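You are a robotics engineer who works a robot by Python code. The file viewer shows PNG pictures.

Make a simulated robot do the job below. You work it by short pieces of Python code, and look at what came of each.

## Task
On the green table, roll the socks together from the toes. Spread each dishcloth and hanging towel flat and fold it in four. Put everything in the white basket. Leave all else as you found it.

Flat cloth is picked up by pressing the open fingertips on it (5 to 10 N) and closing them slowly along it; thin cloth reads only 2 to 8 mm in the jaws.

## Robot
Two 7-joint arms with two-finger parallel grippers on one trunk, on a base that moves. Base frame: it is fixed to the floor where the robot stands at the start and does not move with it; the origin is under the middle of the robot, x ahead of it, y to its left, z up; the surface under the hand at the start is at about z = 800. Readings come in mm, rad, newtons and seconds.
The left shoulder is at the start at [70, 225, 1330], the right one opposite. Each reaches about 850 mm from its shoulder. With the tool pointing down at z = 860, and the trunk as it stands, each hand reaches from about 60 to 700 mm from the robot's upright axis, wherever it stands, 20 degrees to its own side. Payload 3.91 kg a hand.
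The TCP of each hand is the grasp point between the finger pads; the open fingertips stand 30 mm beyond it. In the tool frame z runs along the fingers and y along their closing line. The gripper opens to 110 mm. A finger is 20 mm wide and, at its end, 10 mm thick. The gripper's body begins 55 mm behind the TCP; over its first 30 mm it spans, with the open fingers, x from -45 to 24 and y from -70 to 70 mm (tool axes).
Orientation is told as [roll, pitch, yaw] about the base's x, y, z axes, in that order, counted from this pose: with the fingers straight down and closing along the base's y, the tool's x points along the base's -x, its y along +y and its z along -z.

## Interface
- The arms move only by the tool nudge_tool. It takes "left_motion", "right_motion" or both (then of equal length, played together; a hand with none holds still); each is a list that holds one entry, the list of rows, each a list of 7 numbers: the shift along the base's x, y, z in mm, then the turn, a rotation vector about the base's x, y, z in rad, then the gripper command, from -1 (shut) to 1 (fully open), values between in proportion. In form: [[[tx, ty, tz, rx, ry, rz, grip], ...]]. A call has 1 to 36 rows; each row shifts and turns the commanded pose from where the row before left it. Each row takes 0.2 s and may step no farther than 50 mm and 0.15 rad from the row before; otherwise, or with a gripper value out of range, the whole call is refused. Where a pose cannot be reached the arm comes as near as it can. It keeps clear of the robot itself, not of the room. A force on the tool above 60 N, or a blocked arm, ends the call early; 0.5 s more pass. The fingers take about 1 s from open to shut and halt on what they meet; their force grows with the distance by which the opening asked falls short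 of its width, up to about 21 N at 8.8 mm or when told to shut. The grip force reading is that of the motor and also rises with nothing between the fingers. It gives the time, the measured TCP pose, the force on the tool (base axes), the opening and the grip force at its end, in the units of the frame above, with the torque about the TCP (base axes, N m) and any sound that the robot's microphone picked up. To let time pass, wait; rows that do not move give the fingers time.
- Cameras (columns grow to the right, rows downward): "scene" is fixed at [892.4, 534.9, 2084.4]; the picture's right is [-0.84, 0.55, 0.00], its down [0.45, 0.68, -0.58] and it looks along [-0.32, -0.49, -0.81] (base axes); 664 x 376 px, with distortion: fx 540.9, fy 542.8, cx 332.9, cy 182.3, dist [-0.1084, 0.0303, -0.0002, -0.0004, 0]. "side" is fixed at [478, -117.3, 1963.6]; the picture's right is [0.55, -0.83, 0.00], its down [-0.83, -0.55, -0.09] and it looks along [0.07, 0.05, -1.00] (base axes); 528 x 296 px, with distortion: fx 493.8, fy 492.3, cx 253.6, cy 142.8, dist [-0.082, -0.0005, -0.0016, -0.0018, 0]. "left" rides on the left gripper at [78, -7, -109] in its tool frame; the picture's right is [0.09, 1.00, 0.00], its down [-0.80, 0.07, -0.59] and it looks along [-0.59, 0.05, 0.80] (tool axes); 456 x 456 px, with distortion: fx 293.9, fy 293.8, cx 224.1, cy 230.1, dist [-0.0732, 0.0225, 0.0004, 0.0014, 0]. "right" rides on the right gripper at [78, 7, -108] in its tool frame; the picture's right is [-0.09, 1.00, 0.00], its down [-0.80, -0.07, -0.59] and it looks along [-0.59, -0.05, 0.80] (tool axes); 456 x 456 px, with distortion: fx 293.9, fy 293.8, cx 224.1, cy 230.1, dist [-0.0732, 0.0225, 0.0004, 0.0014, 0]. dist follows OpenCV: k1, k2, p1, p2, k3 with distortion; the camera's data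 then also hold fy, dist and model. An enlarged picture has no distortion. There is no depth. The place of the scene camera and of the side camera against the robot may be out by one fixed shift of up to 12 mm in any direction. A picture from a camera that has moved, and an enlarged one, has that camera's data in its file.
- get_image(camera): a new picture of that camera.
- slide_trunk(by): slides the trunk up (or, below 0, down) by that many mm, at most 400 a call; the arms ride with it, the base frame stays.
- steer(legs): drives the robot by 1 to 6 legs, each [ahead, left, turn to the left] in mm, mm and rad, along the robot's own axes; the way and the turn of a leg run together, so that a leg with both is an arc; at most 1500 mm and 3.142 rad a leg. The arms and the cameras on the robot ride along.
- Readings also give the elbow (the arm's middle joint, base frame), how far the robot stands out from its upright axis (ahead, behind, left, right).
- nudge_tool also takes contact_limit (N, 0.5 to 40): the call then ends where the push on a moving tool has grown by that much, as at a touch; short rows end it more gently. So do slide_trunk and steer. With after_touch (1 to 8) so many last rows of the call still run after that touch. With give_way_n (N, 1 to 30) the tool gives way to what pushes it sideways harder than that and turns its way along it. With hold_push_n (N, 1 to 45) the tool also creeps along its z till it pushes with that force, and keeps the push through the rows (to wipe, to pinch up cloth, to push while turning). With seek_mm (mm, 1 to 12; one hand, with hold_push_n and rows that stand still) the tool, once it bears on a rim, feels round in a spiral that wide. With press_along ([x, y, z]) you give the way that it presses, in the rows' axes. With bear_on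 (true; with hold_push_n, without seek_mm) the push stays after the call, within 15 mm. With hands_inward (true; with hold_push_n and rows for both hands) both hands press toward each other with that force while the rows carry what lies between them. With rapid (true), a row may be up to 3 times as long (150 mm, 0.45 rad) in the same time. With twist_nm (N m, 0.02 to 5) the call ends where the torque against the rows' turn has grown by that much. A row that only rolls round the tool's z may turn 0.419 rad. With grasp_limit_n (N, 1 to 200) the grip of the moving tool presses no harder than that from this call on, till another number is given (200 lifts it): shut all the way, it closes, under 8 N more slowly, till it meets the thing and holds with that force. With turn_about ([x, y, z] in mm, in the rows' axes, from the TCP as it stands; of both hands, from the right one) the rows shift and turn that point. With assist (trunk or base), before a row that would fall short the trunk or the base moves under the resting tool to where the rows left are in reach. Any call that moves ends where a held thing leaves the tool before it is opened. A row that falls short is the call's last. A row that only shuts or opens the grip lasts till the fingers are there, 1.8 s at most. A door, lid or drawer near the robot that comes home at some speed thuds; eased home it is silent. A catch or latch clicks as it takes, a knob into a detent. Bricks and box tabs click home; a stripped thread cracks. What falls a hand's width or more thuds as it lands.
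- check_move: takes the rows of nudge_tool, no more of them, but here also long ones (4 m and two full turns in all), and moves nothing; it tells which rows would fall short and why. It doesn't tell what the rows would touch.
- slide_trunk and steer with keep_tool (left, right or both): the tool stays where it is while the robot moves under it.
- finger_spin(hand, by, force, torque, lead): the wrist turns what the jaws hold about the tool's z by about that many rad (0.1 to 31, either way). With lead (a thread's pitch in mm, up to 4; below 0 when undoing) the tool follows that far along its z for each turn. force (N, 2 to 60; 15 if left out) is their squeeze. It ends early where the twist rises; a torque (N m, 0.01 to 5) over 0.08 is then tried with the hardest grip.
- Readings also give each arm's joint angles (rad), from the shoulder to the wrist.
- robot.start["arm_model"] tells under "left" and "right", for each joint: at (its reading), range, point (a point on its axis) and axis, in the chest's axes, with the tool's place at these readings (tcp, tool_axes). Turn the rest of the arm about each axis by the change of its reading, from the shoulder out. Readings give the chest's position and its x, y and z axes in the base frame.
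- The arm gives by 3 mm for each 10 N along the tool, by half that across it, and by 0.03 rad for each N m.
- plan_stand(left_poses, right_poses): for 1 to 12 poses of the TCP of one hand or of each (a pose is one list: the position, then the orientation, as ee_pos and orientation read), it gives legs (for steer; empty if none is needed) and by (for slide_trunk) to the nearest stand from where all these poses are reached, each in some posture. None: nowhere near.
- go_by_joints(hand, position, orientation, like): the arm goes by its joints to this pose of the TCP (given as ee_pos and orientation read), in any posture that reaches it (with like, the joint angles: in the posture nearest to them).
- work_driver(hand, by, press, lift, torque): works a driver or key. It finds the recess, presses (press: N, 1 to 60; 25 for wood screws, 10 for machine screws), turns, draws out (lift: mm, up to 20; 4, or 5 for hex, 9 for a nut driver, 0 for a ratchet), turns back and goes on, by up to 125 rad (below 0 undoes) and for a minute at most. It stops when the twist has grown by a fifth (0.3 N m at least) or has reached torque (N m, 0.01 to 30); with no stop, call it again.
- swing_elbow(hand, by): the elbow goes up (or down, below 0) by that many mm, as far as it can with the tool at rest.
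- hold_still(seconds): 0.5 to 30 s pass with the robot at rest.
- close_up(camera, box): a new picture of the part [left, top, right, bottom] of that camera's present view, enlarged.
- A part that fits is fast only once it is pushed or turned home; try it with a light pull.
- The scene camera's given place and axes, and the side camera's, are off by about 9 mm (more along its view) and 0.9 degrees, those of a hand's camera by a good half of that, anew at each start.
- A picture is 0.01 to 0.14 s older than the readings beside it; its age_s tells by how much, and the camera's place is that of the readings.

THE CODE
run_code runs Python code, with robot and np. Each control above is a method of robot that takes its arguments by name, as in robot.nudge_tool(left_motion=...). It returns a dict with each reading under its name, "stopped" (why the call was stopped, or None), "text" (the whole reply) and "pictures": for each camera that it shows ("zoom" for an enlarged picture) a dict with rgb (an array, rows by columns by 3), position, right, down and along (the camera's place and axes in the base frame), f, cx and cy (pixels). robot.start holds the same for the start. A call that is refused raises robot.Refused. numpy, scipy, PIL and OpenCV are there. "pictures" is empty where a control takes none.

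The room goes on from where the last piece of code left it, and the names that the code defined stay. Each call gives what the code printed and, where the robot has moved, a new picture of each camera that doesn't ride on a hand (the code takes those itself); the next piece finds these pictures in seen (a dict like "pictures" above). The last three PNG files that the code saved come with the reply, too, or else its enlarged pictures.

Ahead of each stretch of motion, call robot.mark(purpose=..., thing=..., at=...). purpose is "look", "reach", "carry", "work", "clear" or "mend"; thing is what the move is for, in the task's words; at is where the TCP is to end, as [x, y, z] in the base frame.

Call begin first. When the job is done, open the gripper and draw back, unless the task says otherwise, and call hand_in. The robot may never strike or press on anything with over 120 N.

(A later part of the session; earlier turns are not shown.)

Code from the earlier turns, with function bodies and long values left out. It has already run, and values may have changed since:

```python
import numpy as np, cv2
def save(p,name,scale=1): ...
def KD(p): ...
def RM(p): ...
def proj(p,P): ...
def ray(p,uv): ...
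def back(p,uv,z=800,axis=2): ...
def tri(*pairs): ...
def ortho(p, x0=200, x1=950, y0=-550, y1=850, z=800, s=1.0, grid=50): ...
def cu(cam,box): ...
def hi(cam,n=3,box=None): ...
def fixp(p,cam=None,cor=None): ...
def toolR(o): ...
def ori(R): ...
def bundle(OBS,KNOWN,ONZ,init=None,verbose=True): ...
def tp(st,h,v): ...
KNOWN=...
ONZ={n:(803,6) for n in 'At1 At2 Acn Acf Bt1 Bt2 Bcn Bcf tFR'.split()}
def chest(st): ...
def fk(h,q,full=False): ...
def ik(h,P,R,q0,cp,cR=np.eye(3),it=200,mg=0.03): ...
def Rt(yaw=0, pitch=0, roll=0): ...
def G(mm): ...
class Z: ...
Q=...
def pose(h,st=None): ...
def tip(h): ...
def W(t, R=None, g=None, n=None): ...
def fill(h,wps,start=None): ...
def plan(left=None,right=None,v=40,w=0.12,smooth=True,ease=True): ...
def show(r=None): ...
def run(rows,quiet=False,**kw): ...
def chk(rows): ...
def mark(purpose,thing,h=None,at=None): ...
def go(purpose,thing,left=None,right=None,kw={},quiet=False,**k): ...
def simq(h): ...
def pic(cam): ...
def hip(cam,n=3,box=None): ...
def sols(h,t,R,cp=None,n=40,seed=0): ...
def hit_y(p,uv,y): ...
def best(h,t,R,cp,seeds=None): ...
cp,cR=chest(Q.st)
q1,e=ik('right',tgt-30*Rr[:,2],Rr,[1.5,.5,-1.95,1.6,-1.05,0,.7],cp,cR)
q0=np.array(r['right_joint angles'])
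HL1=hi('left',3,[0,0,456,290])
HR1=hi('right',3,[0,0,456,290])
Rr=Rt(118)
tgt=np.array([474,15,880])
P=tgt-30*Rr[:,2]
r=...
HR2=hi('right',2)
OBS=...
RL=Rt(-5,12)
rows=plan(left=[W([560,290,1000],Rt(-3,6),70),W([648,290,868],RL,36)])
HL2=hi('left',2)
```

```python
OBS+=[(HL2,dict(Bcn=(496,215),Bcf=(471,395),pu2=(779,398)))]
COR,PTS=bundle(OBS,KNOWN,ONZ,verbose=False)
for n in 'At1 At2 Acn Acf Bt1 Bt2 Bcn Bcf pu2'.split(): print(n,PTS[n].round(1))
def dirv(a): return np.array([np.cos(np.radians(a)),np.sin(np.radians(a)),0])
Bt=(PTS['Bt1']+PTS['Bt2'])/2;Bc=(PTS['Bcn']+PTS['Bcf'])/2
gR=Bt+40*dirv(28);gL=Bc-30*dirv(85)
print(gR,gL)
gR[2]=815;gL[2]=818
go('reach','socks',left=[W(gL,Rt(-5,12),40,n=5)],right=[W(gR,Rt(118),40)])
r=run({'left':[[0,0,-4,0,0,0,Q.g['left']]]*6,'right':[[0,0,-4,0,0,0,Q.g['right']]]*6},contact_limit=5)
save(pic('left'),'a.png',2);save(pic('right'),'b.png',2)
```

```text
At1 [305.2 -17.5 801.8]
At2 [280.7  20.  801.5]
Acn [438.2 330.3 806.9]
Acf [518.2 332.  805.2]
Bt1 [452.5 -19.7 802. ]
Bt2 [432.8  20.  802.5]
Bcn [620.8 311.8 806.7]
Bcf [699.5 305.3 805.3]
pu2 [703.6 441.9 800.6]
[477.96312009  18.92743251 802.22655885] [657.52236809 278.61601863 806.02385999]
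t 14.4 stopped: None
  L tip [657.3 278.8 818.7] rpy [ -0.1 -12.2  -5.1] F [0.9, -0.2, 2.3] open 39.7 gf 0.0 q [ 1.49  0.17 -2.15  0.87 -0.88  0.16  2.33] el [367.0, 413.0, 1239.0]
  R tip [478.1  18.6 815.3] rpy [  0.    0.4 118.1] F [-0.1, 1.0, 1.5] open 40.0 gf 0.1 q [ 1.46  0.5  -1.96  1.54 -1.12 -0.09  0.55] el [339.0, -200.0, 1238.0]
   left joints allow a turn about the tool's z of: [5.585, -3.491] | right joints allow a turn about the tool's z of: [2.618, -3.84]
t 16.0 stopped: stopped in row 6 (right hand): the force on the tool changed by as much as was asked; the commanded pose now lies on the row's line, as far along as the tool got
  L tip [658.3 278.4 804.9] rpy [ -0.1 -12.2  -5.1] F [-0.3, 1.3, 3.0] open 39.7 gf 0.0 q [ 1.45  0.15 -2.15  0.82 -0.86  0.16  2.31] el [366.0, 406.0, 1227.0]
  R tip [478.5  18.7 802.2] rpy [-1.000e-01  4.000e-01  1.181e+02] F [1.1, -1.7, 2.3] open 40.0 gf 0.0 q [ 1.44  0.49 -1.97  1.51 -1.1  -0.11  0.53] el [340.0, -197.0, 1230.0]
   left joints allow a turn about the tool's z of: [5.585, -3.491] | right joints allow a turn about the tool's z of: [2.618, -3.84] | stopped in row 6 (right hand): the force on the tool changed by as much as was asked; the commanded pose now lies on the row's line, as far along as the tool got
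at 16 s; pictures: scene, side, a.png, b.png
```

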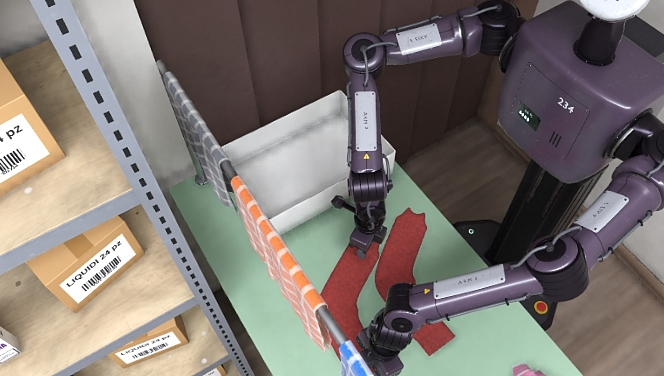

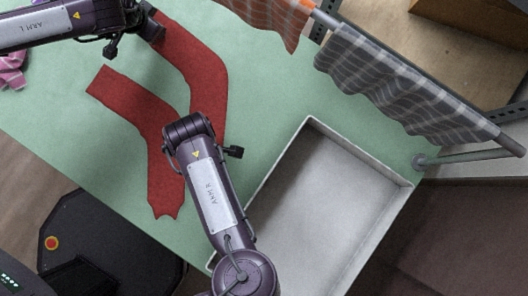

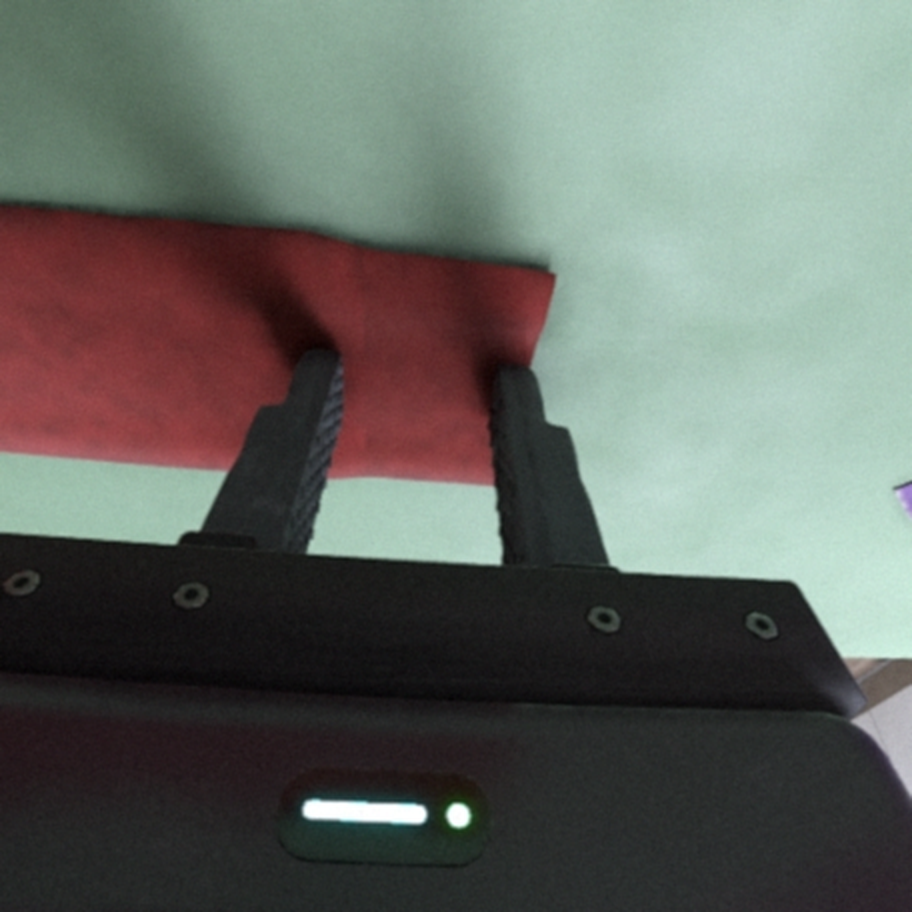

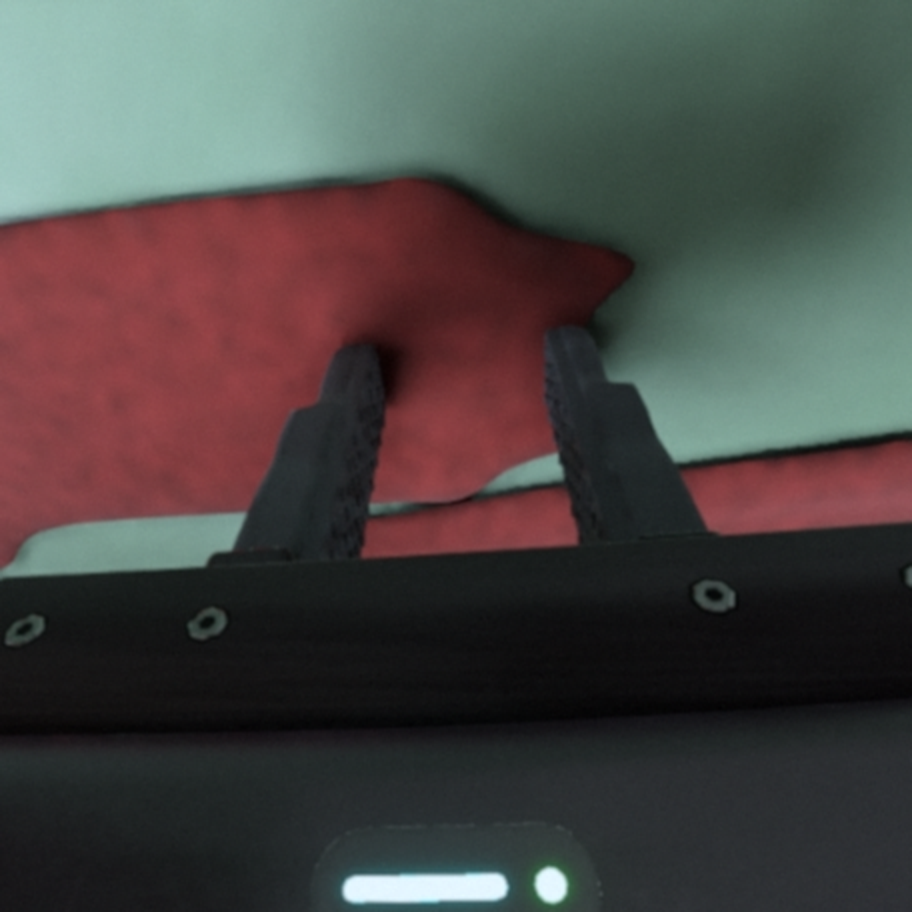

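```python
def pinch(thing,shift,force=7,step=5,pre=3,post=3,purpose='work'):
    # shift: {hand: total xy shift while closing}
    op={h:(Q.g[h]+1)*55 for h in shift};n=int(np.ceil(min(op.values())/step-0.2));rows={}
    for h,s in shift.items():
        s=np.array(s,float)/n
        rows[h]=[[0,0,0,0,0,0,Q.g[h]]]*pre+[[s[0],s[1],0,0,0,0,G(op[h]*(1-(i+1)/n))] for i in range(n)]+[[0,0,0,0,0,0,-1]]*post
    h=next(iter(shift));mark(purpose,thing,at=pose(h)[0]+np.array(shift[h],float))
    return run(rows,hold_push_n=force)
def both(n=1):
    a=pic('left') if n==1 else hip('left',n);b=pic('right') if n==1 else hip('right',n)
    k=2/n if n<=2 else 1
    A=cv2.resize(a['rgb'],None,fx=k*.85,fy=k*.85,interpolation=cv2.INTER_CUBIC);B=cv2.resize(b['rgb'],(A.shape[1],A.shape[0]),interpolation=cv2.INTER_CUBIC)
    save(np.hstack([A,B]),'hands.png');return a,b
pinch('socks',{'left':-18*dirv(85),'right':18*dirv(28)})
both()
```

```text
t 19.0 stopped: None
  L tip [656.7 262.  804.4] rpy [  0.1 -12.2  -4.8] F [0.4, 2.7, 8.7] open 6.2 gf 3.0 q [ 1.44  0.1  -2.14  0.78 -0.88  0.15  2.32] el [366.0, 392.0, 1223.0]
  R tip [494.2  28.1 801.9] rpy [ -0.2   0.2 117.8] F [-2.0, -3.5, 5.4] open 3.5 gf 21.3 q [ 1.43  0.44 -1.96  1.43 -1.1  -0.08  0.51] el [345.0, -182.0, 1227.0]
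   left joints allow a turn about the tool's z of: [5.585, -3.316] | right joints allow a turn about the tool's z of: [2.793, -3.84]
at 19 s; pictures: scene, side, hands.png
```

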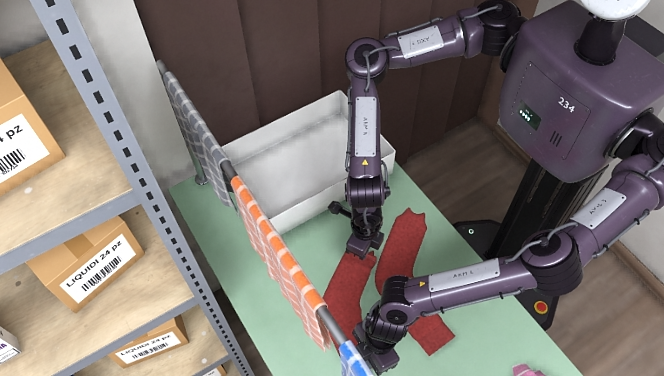

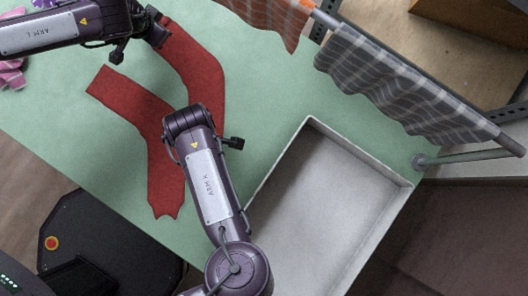

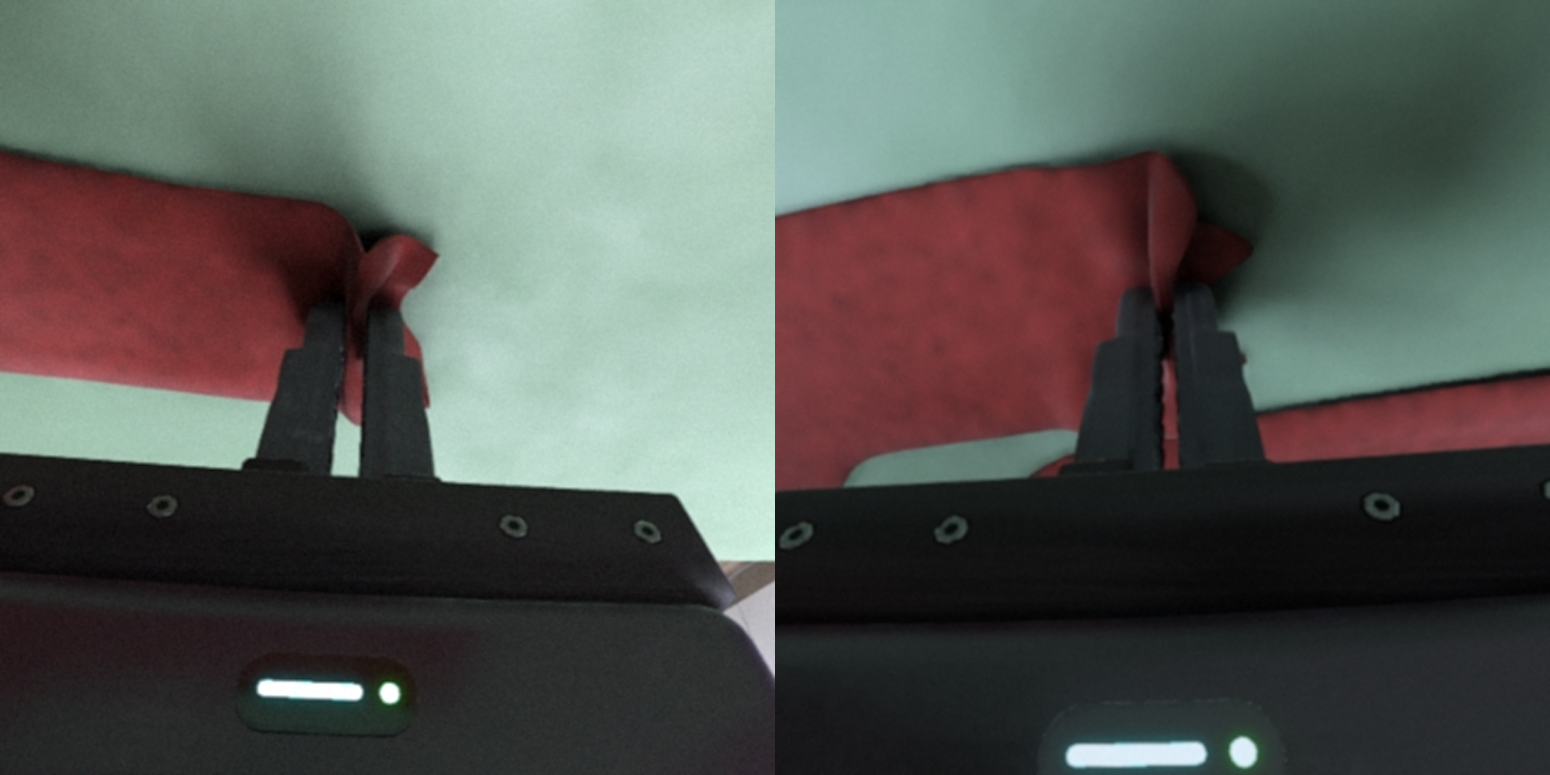

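```python
def rigid2(A,B):
    A=np.array(A)[:,:2];B=np.array(B)[:,:2];a=A-A.mean(0);b=B-B.mean(0)
    th=np.arctan2((a[:,0]*b[:,1]-a[:,1]*b[:,0]).sum(),(a*b).sum());M=np.array([[np.cos(th),-np.sin(th)],[np.sin(th),np.cos(th)]])
    return np.degrees(th),(lambda p:np.r_[M@(np.array(p)[:2]-A.mean(0))+B.mean(0),p[2]])
th,TF=rigid2([PTS[n] for n in 'Bt1 Bt2 Bcn Bcf'.split()],[PTS[n] for n in 'At1 At2 Acn Acf'.split()])
l0,r0=tip('left'),tip('right');l1,r1=TF(l0),TF(r0);print(th,l1,r1)
up=np.array([0,0,1.]);nrm=dirv(-32)  # toward the heel
rows=plan(left=[W(l0+35*up+5*nrm,n=3),W(l0*.7+l1*.3+70*up+10*nrm,Rt(-3,8),n=3),W(l1+62*up+30*nrm,Rt(-5+th,2),n=5)],
 right=[W(r0+35*up+5*nrm),W(r0*.7+r1*.3+70*up+10*nrm,Rt(120)),W(r1+62*up+30*nrm,Rt(118+th))])
mark('carry','socks');run(rows)
both();D=hip('side',2,[50,0,300,250]);save(D,'a.png');S=hip('scene',3,[290,180,500,376]);save(S,'b.png')
```

```text
5.8868403132010965 [479.28930362 284.13242145 804.3780246 ] [341.63985116  34.73396356 801.90027   ]
t 22.0 stopped: None
  L tip [504.5 267.2 864.1] rpy [-0.3 -1.9  0.5] F [1.2, 0.3, 3.4] open 3.5 gf 21.2 q [ 1.6   0.44 -1.99  1.54 -1.14  0.    2.68] el [349.0, 491.0, 1273.0]
  R tip [367.   18.3 861.4] rpy [1.000e-01 1.000e-01 1.237e+02] F [1.5, -1.5, 1.6] open 3.5 gf 20.6 q [ 1.52  0.68 -1.94  2.04 -1.23 -0.22  0.74] el [315.0, -245.0, 1255.0]
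   left joints allow a turn about the tool's z of: [5.934, -0.349] | right joints allow a turn about the tool's z of: [2.269, -3.84]
at 22 s; pictures: scene, side, hands.png, a.png, b.png
```

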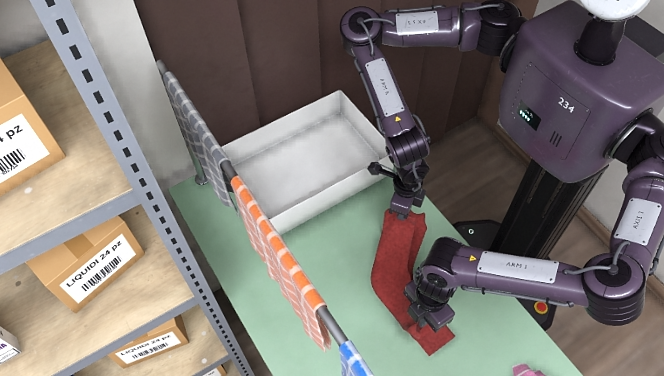

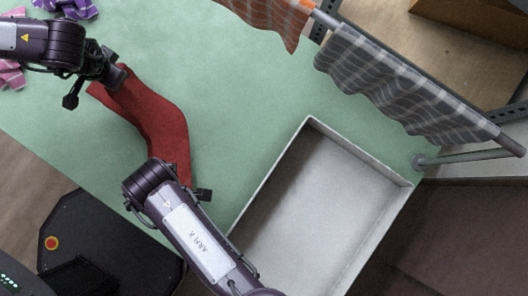

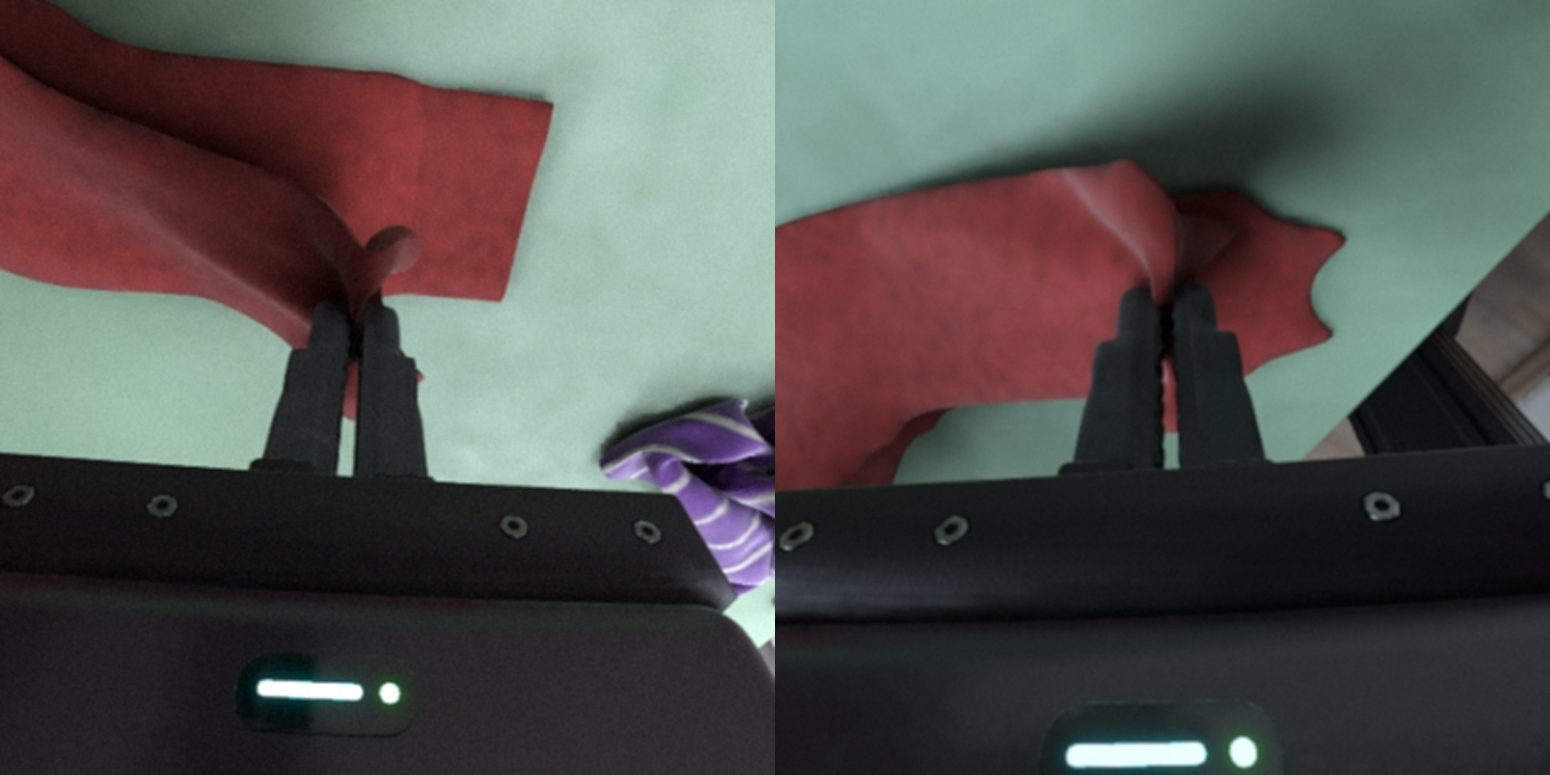

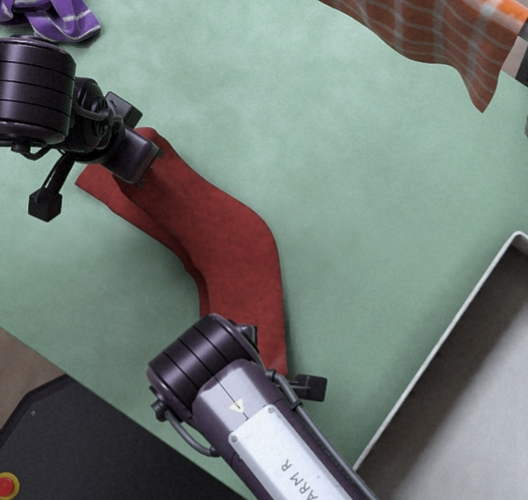

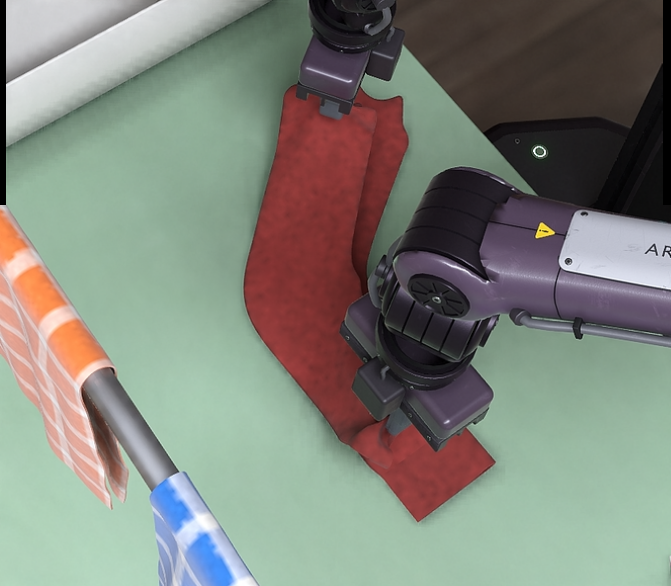

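```python
l2=l1.copy();l2[2]=805.5;r2=r1.copy();r2[2]=805.5
dR=dirv(34);dL=dirv(90.8)
go('carry','socks',left=[W(l2+28*up+6*nrm,Rt(0.5,0),n=2),W(l2,n=3)],right=[W(r2+28*up+6*nrm),W(r2)])
go('clear','socks',left=[W(l2+21*dL,None,46,n=7),W(None,n=2)],right=[W(r2-21*dR,None,46),W(None)],ease=False,smooth=False)
both()
```

```text
t 23.5 stopped: None
  L tip [478.8 284.3 806.6] rpy [-0.2 -0.2  0.8] F [1.7, 1.4, 5.6] open 3.5 gf 21.5 q [ 1.5   0.47 -2.05  1.53 -1.05 -0.05  2.65] el [345.0, 497.0, 1245.0]
  R tip [341.3  34.5 805.7] rpy [1.000e-01 1.000e-01 1.237e+02] F [0.0, -0.3, 1.4] open 3.5 gf 21.2 q [ 1.38  0.6  -2.    1.97 -1.13 -0.35  0.74] el [322.0, -226.0, 1219.0]
   left joints allow a turn about the tool's z of: [5.934, -0.524] | right joints allow a turn about the tool's z of: [2.269, -4.014]
t 26.0 stopped: None
  L tip [478.5 305.3 804.4] rpy [-0.2  0.3  0.7] F [0.1, 0.2, 4.6] open 45.6 gf 0.4 q [ 1.5   0.52 -2.06  1.53 -1.04 -0.04  2.6 ] el [338.0, 511.0, 1246.0]
  R tip [325.   23.7 805.5] rpy [  0.    0.3 124.1] F [0.3, -1.1, 0.8] open 46.4 gf 0.5 q [ 1.38  0.65 -2.01  2.04 -1.13 -0.39  0.74] el [314.0, -238.0, 1218.0]
   left joints allow a turn about the tool's z of: [5.76, -0.524] | right joints allow a turn about the tool's z of: [2.269, -3.84]
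at 26 s; pictures: scene, side, hands.png
```

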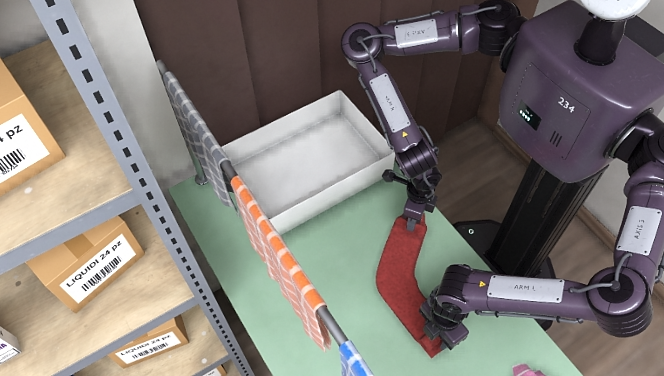

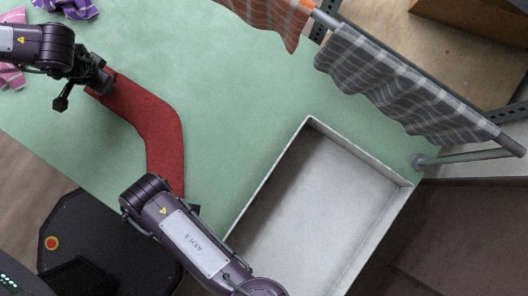

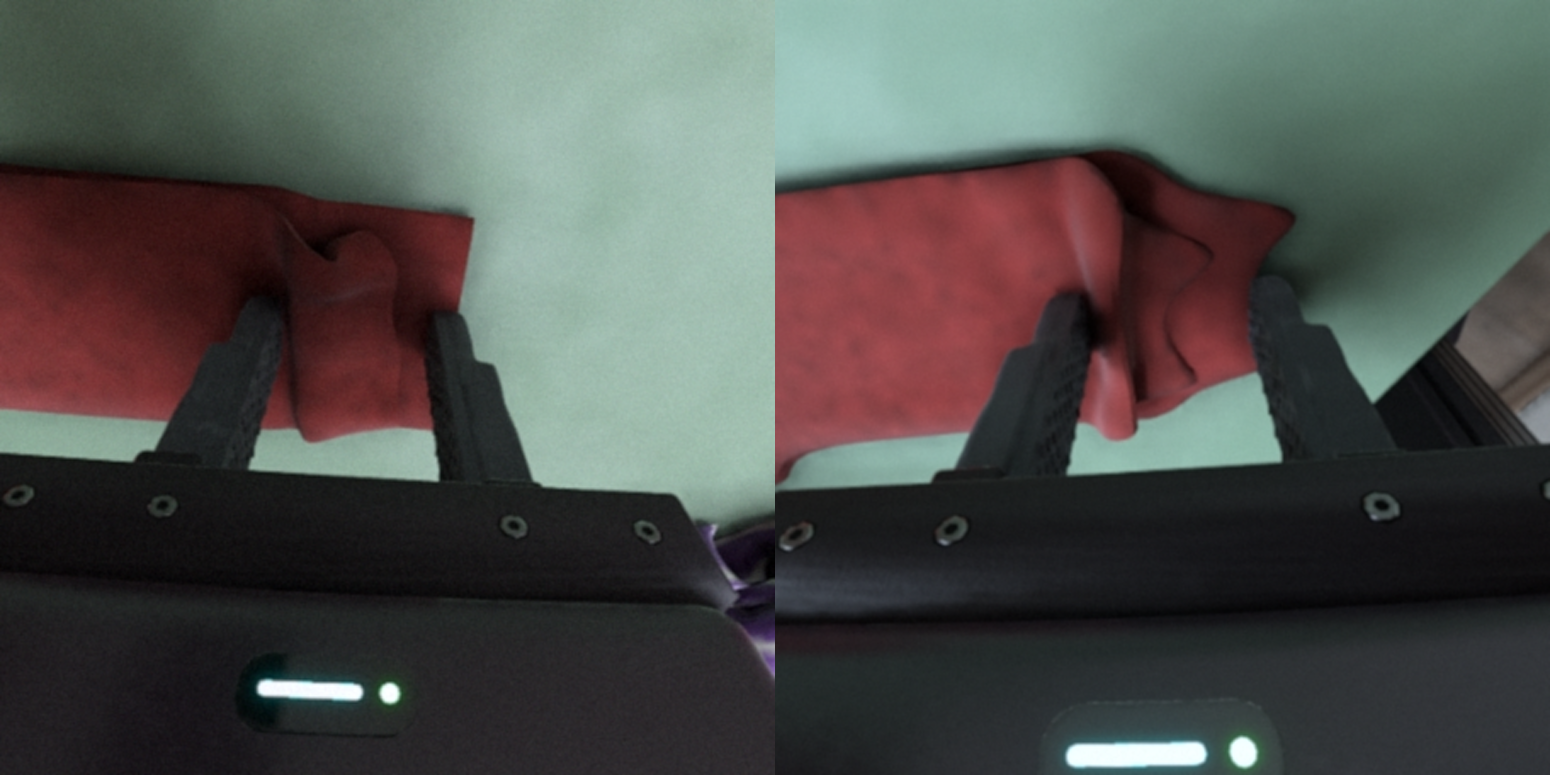

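```python
a,b=both(2)
S=hip('scene',5,[360,200,470,376]);save(S,'a.png',1.3)
At=(PTS['At1']+PTS['At2'])/2
def sp(s,z): p=At+s*dirv(34);p[2]=z;return p
rows=plan(right=[W(sp(100,817),Rt(124,0,45)),W(sp(90,817),Rt(124,0,-40))]);chk(rows);simq('right')
rows=plan(right=[W([470,150,830],Rt(160,0,45)),W([480,200,817],Rt(180,0,-40)),W([480,300,817],Rt(180,0,45))]);chk(rows);simq('right')
```

```text
20 rows: every row is in reach
right q [ 1.39  0.87 -2.54  2.18  0.32 -0.73 -0.18] err 11.9 elbow [ 265. -294. 1223.] wrist [250. -27. 986.]
35 rows: right hand would fall short: row 5, 6, 7, 8, 9, 32, 33, 34, 35 (row 5: the arm would meet the other arm; short by 3.0 mm and 0.017 rad; no clear posture reaches the last pose from here; it does with the base 0.0 mm ahead and 300.0 to the left and the trunk moved by -150.0; with assist the robot looks for a place from which the rows are in reach)
right q [ 0.65 -0.37 -1.15  0.85  0.04 -1.86 -2.22] err 86.0 elbow [ 243.   54. 1063.] wrist [ 420.  364. 1009.]
at 26 s; pictures: scene, side, hands.png, a.png
```

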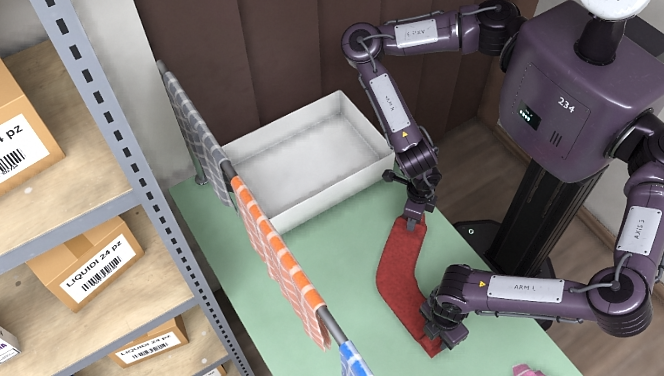

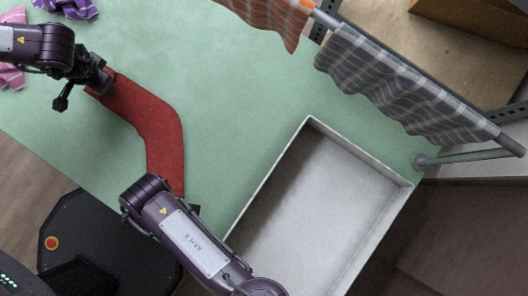

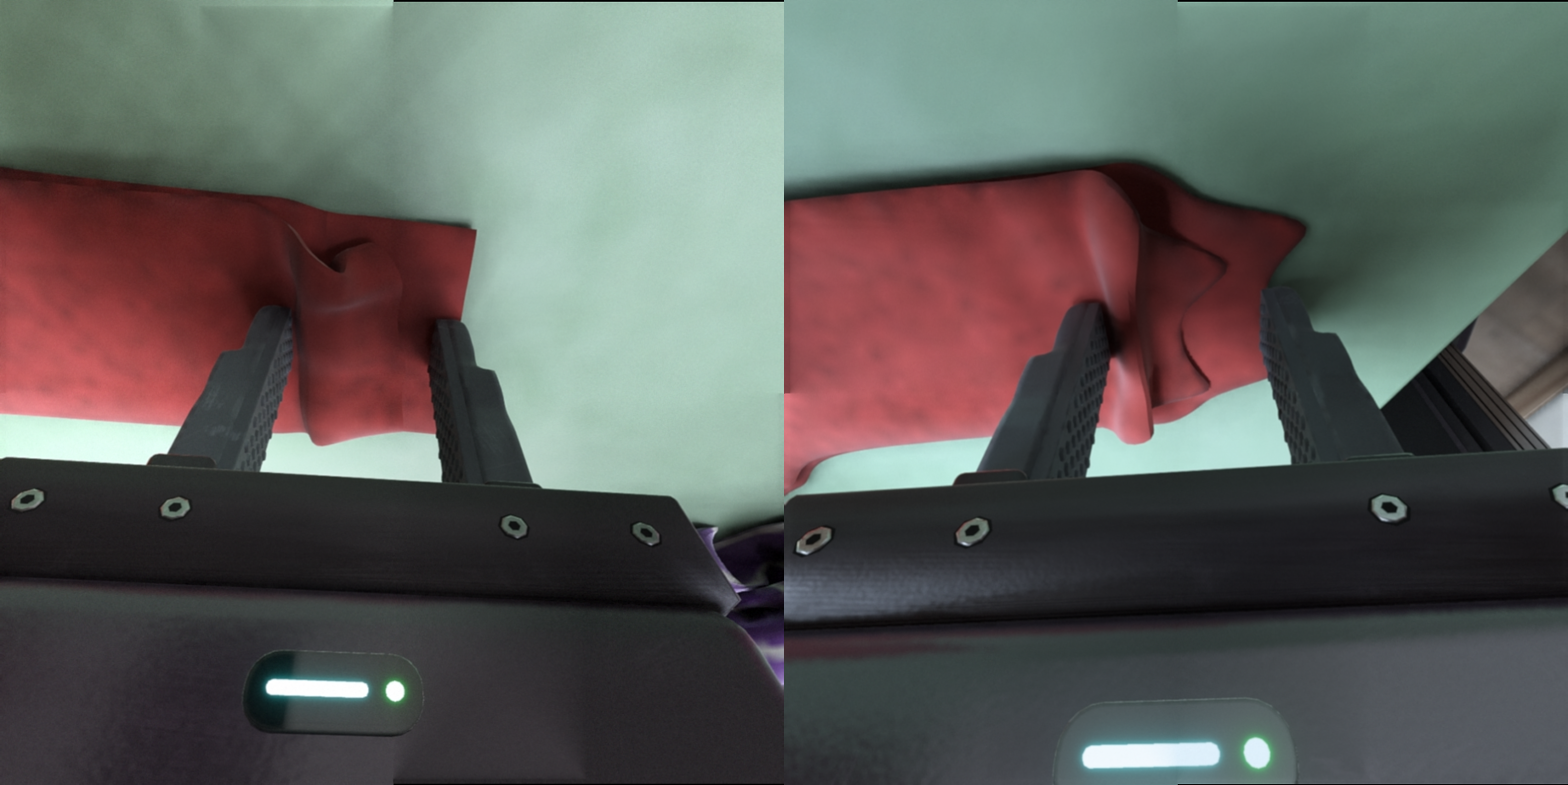

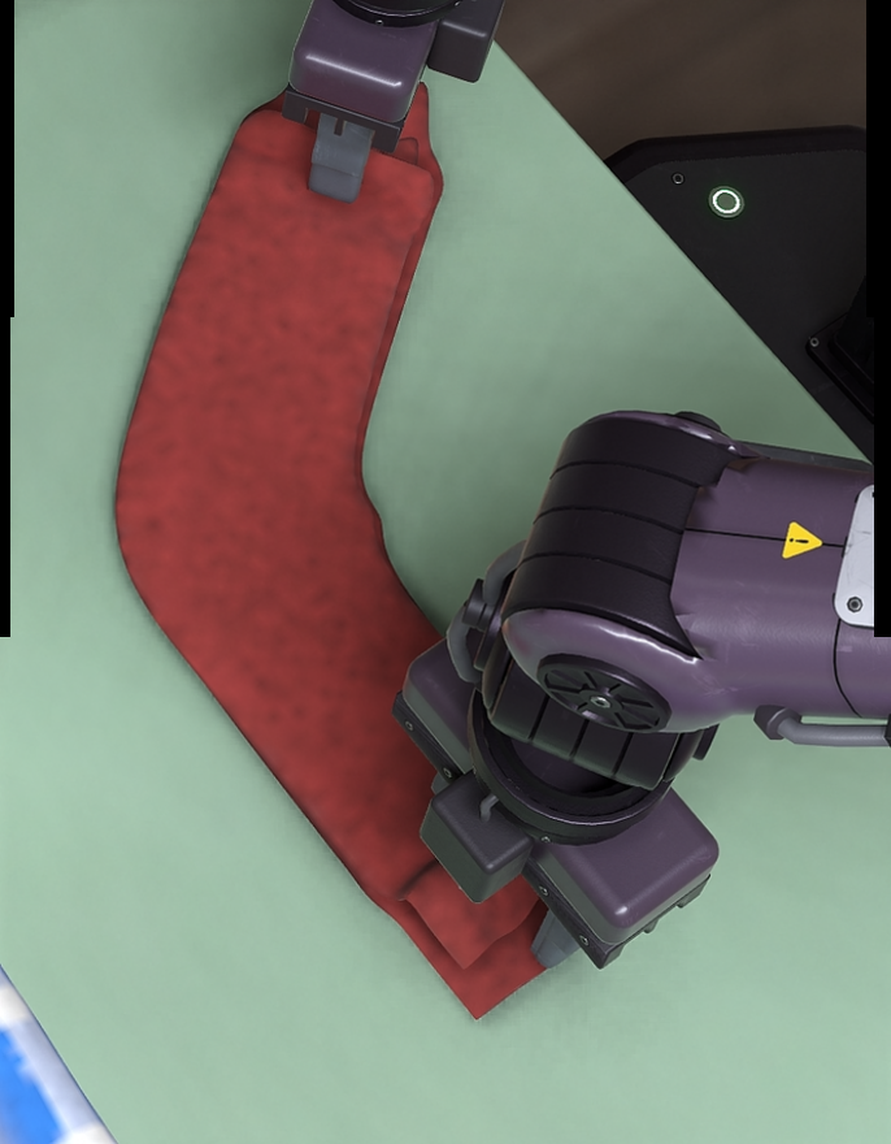

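```python
rr=tip('right')+3*dirv(34)
rows=plan(left=[W(tip('left')+[0,0,40],n=2),W([440,420,960],Rt(-10))],right=[W(rr,None,40),W(None)])
mark('clear','socks','left');run(rows)
pinch('socks',{'right':17*dirv(34)},force=8,post=5)
a=hip('right',3,[110,40,350,290]);save(a,'a.png',1.3)
S=hip('scene',6,[360,190,470,252]);save(S,'b.png',1.3)
```

```text
t 28.1 stopped: None
  L tip [441.  420.9 959.3] rpy [  0.1  -0.1 -10.2] F [-0.2, 0.1, 0.7] open 45.6 gf 0.1 q [ 1.9   0.99 -2.05  1.94 -1.32  0.09  2.31] el [242.0, 620.0, 1325.0]
  R tip [327.8  25.2 805.3] rpy [  0.    0.3 124.1] F [0.9, -1.2, 0.2] open 41.3 gf 0.0 q [ 1.39  0.64 -2.02  2.02 -1.12 -0.38  0.74] el [316.0, -236.0, 1221.0]
   left joints allow a turn about the tool's z of: [5.411, -0.698] | right joints allow a turn about the tool's z of: [2.269, -3.84]
t 31.6 stopped: None
  L tip [440.3 421.  959.3] rpy [  0.1   0.  -10.1] F [0.5, -0.7, 1.8] open 45.6 gf 0.2 q [ 1.9   0.99 -2.05  1.94 -1.32  0.09  2.32] el [243.0, 620.0, 1325.0]
  R tip [341.5  34.9 803.5] rpy [-1.00e-01 -1.00e-01  1.24e+02] F [-0.3, -0.7, 8.9] open 3.8 gf 20.9 q [ 1.38  0.6  -2.    1.97 -1.12 -0.35  0.72] el [321.0, -227.0, 1219.0]
   right joints allow a turn about the tool's z of: [2.443, -4.014]
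at 32 s; pictures: scene, side, a.png, b.png
```

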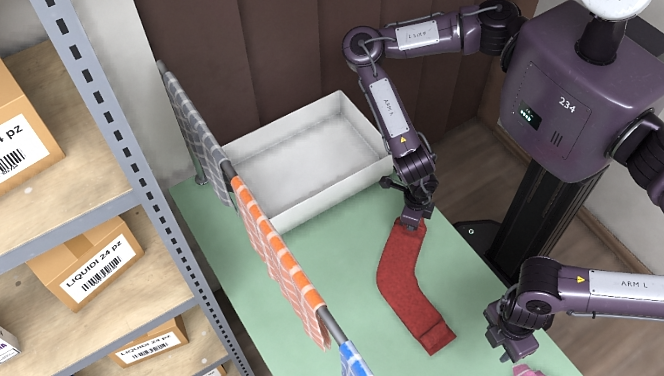

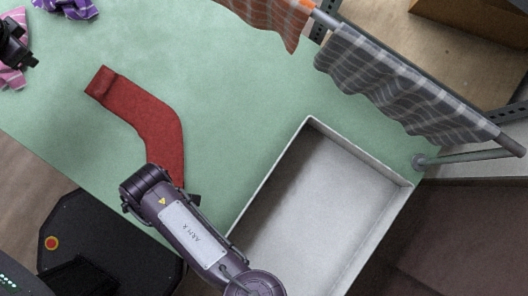

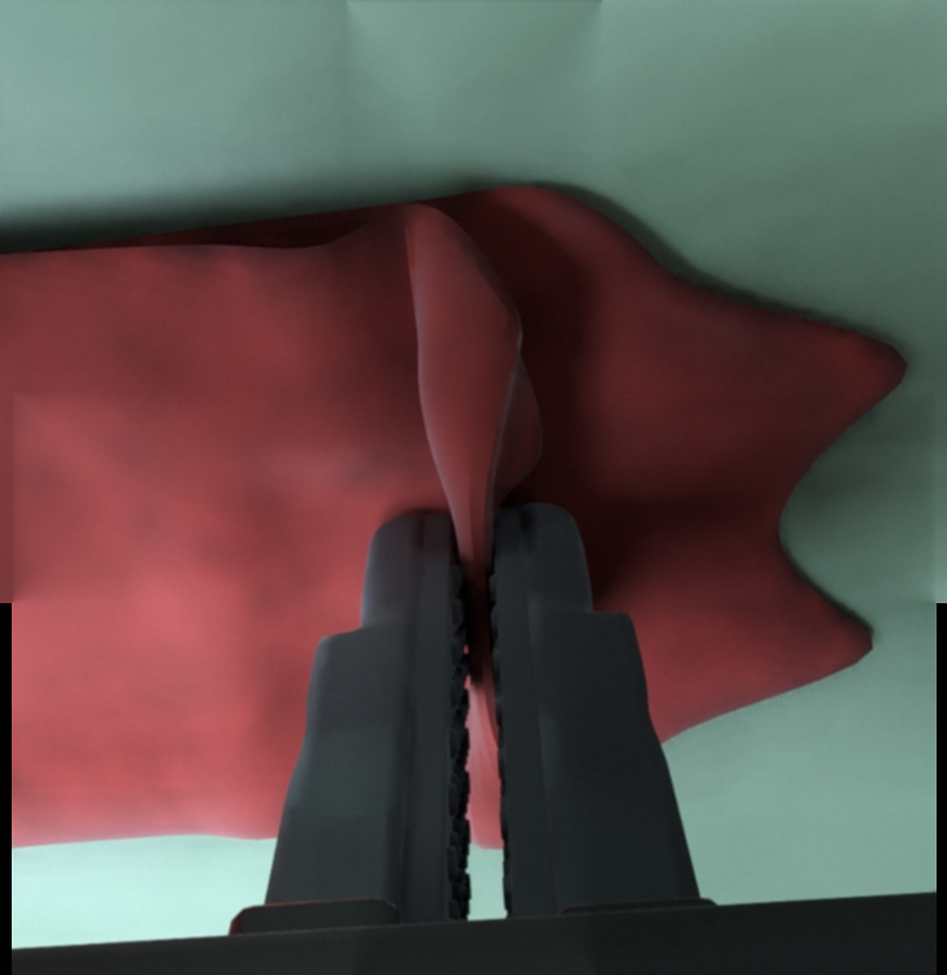

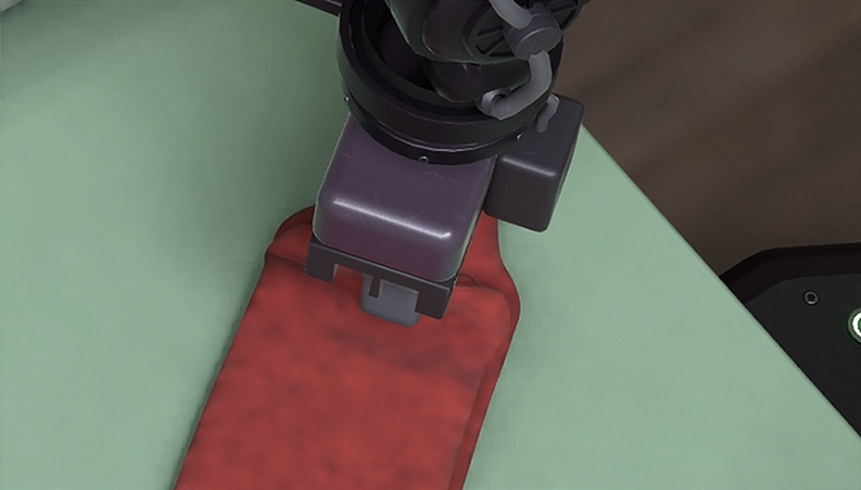

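```python
def tc(h): # commanded minus measured offset guess is ignored; helper for s along the foot
    return float((tip(h)-At)@dirv(34))
print(tc('right'))
go('work','socks',right=[W(sp(66,826),Rt(124,0,14)),W(sp(84,832),Rt(124,0,32)),W(sp(96,821),Rt(124,0,45))])
a=hip('right',2);save(a,'a.png',1)
S=hip('scene',6,[360,200,470,262]);save(S,'b.png',1.3)
```

```text
59.07732601865595
t 34.2 stopped: None
  L tip [440.6 421.1 959.1] rpy [  0.1   0.  -10.1] F [0.9, 1.7, 1.1] open 45.6 gf 0.0 q [ 1.9   0.99 -2.05  1.95 -1.32  0.09  2.32] el [243.0, 620.0, 1325.0]
  R tip [370.5  53.9 821.5] rpy [ 42.9   0.4 124.1] F [0.0, -1.4, 1.8] open 3.5 gf 21.2 q [ 1.46 -0.26 -2.52  0.95 -1.45  0.84  0.4 ] el [353.0, 19.0, 1228.0]
   right hand out of reach, approached as far as the arm can: row 8 (row 8: joint 3, 5 at its end (1 is at the shoulder); short by 5.0 mm and 0.035 rad) | right joints allow a turn about the tool's z of: [2.618, -3.316]
at 34 s; pictures: scene, side, a.png, b.png
```

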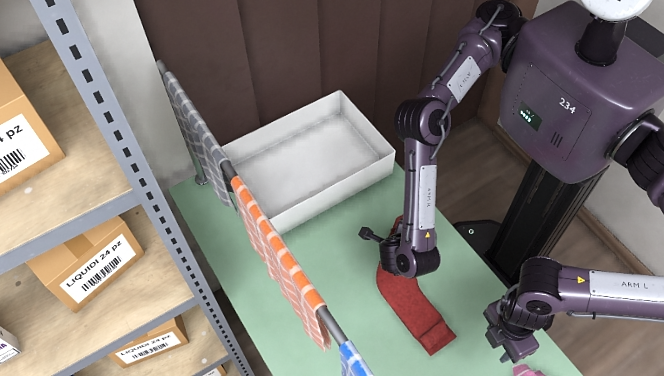

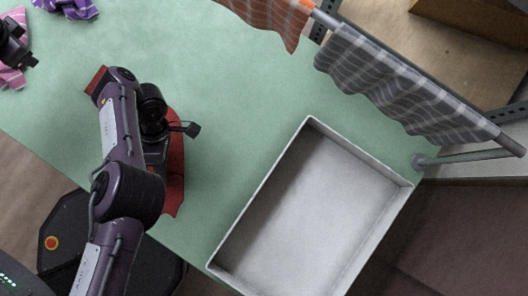

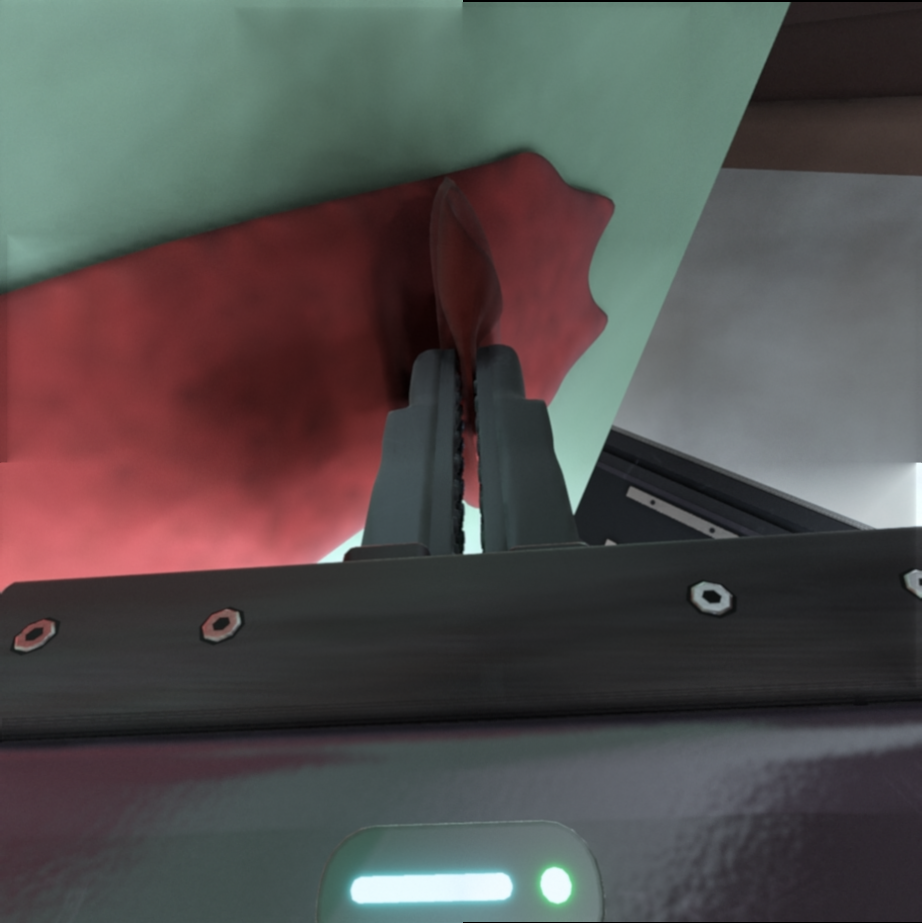

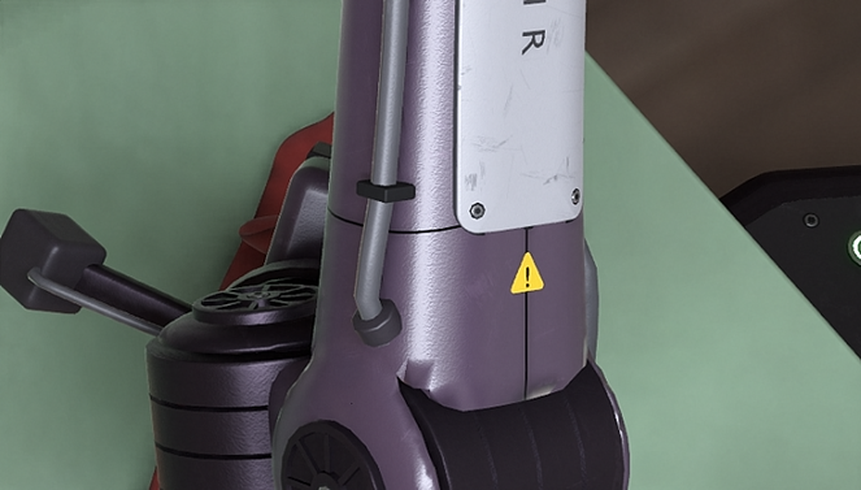

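```python
go('clear','socks',right=[W(None,None,18,n=3),W(sp(116,832),Rt(124,0,36)),W(sp(105,868),Rt(124,0,20)),W(sp(45,862),Rt(124,0,0),32)])
a=hip('right',2);save(a,'a.png',1)
S=hip('scene',6,[350,205,460,267]);save(S,'b.png',1.3)
```

```text
t 43.2 stopped: None
  L tip [440.7 420.9 959.1] rpy [  0.1   0.  -10.1] F [-0.1, 0.0, -0.3] open 45.6 gf 0.0 q [ 1.9   0.99 -2.05  1.95 -1.32  0.09  2.32] el [242.0, 620.0, 1324.0]
  R tip [330.9  25.7 861.5] rpy [  0.3  -0.4 124.2] F [0.0, -0.7, 1.1] open 30.5 gf 0.1 q [ 1.74  0.57 -2.22  2.16 -1.02 -0.17  0.9 ] el [330.0, -219.0, 1307.0]
   right joints allow a turn about the tool's z of: [2.094, -4.014]
at 43 s; pictures: scene, side, a.png, b.png
```

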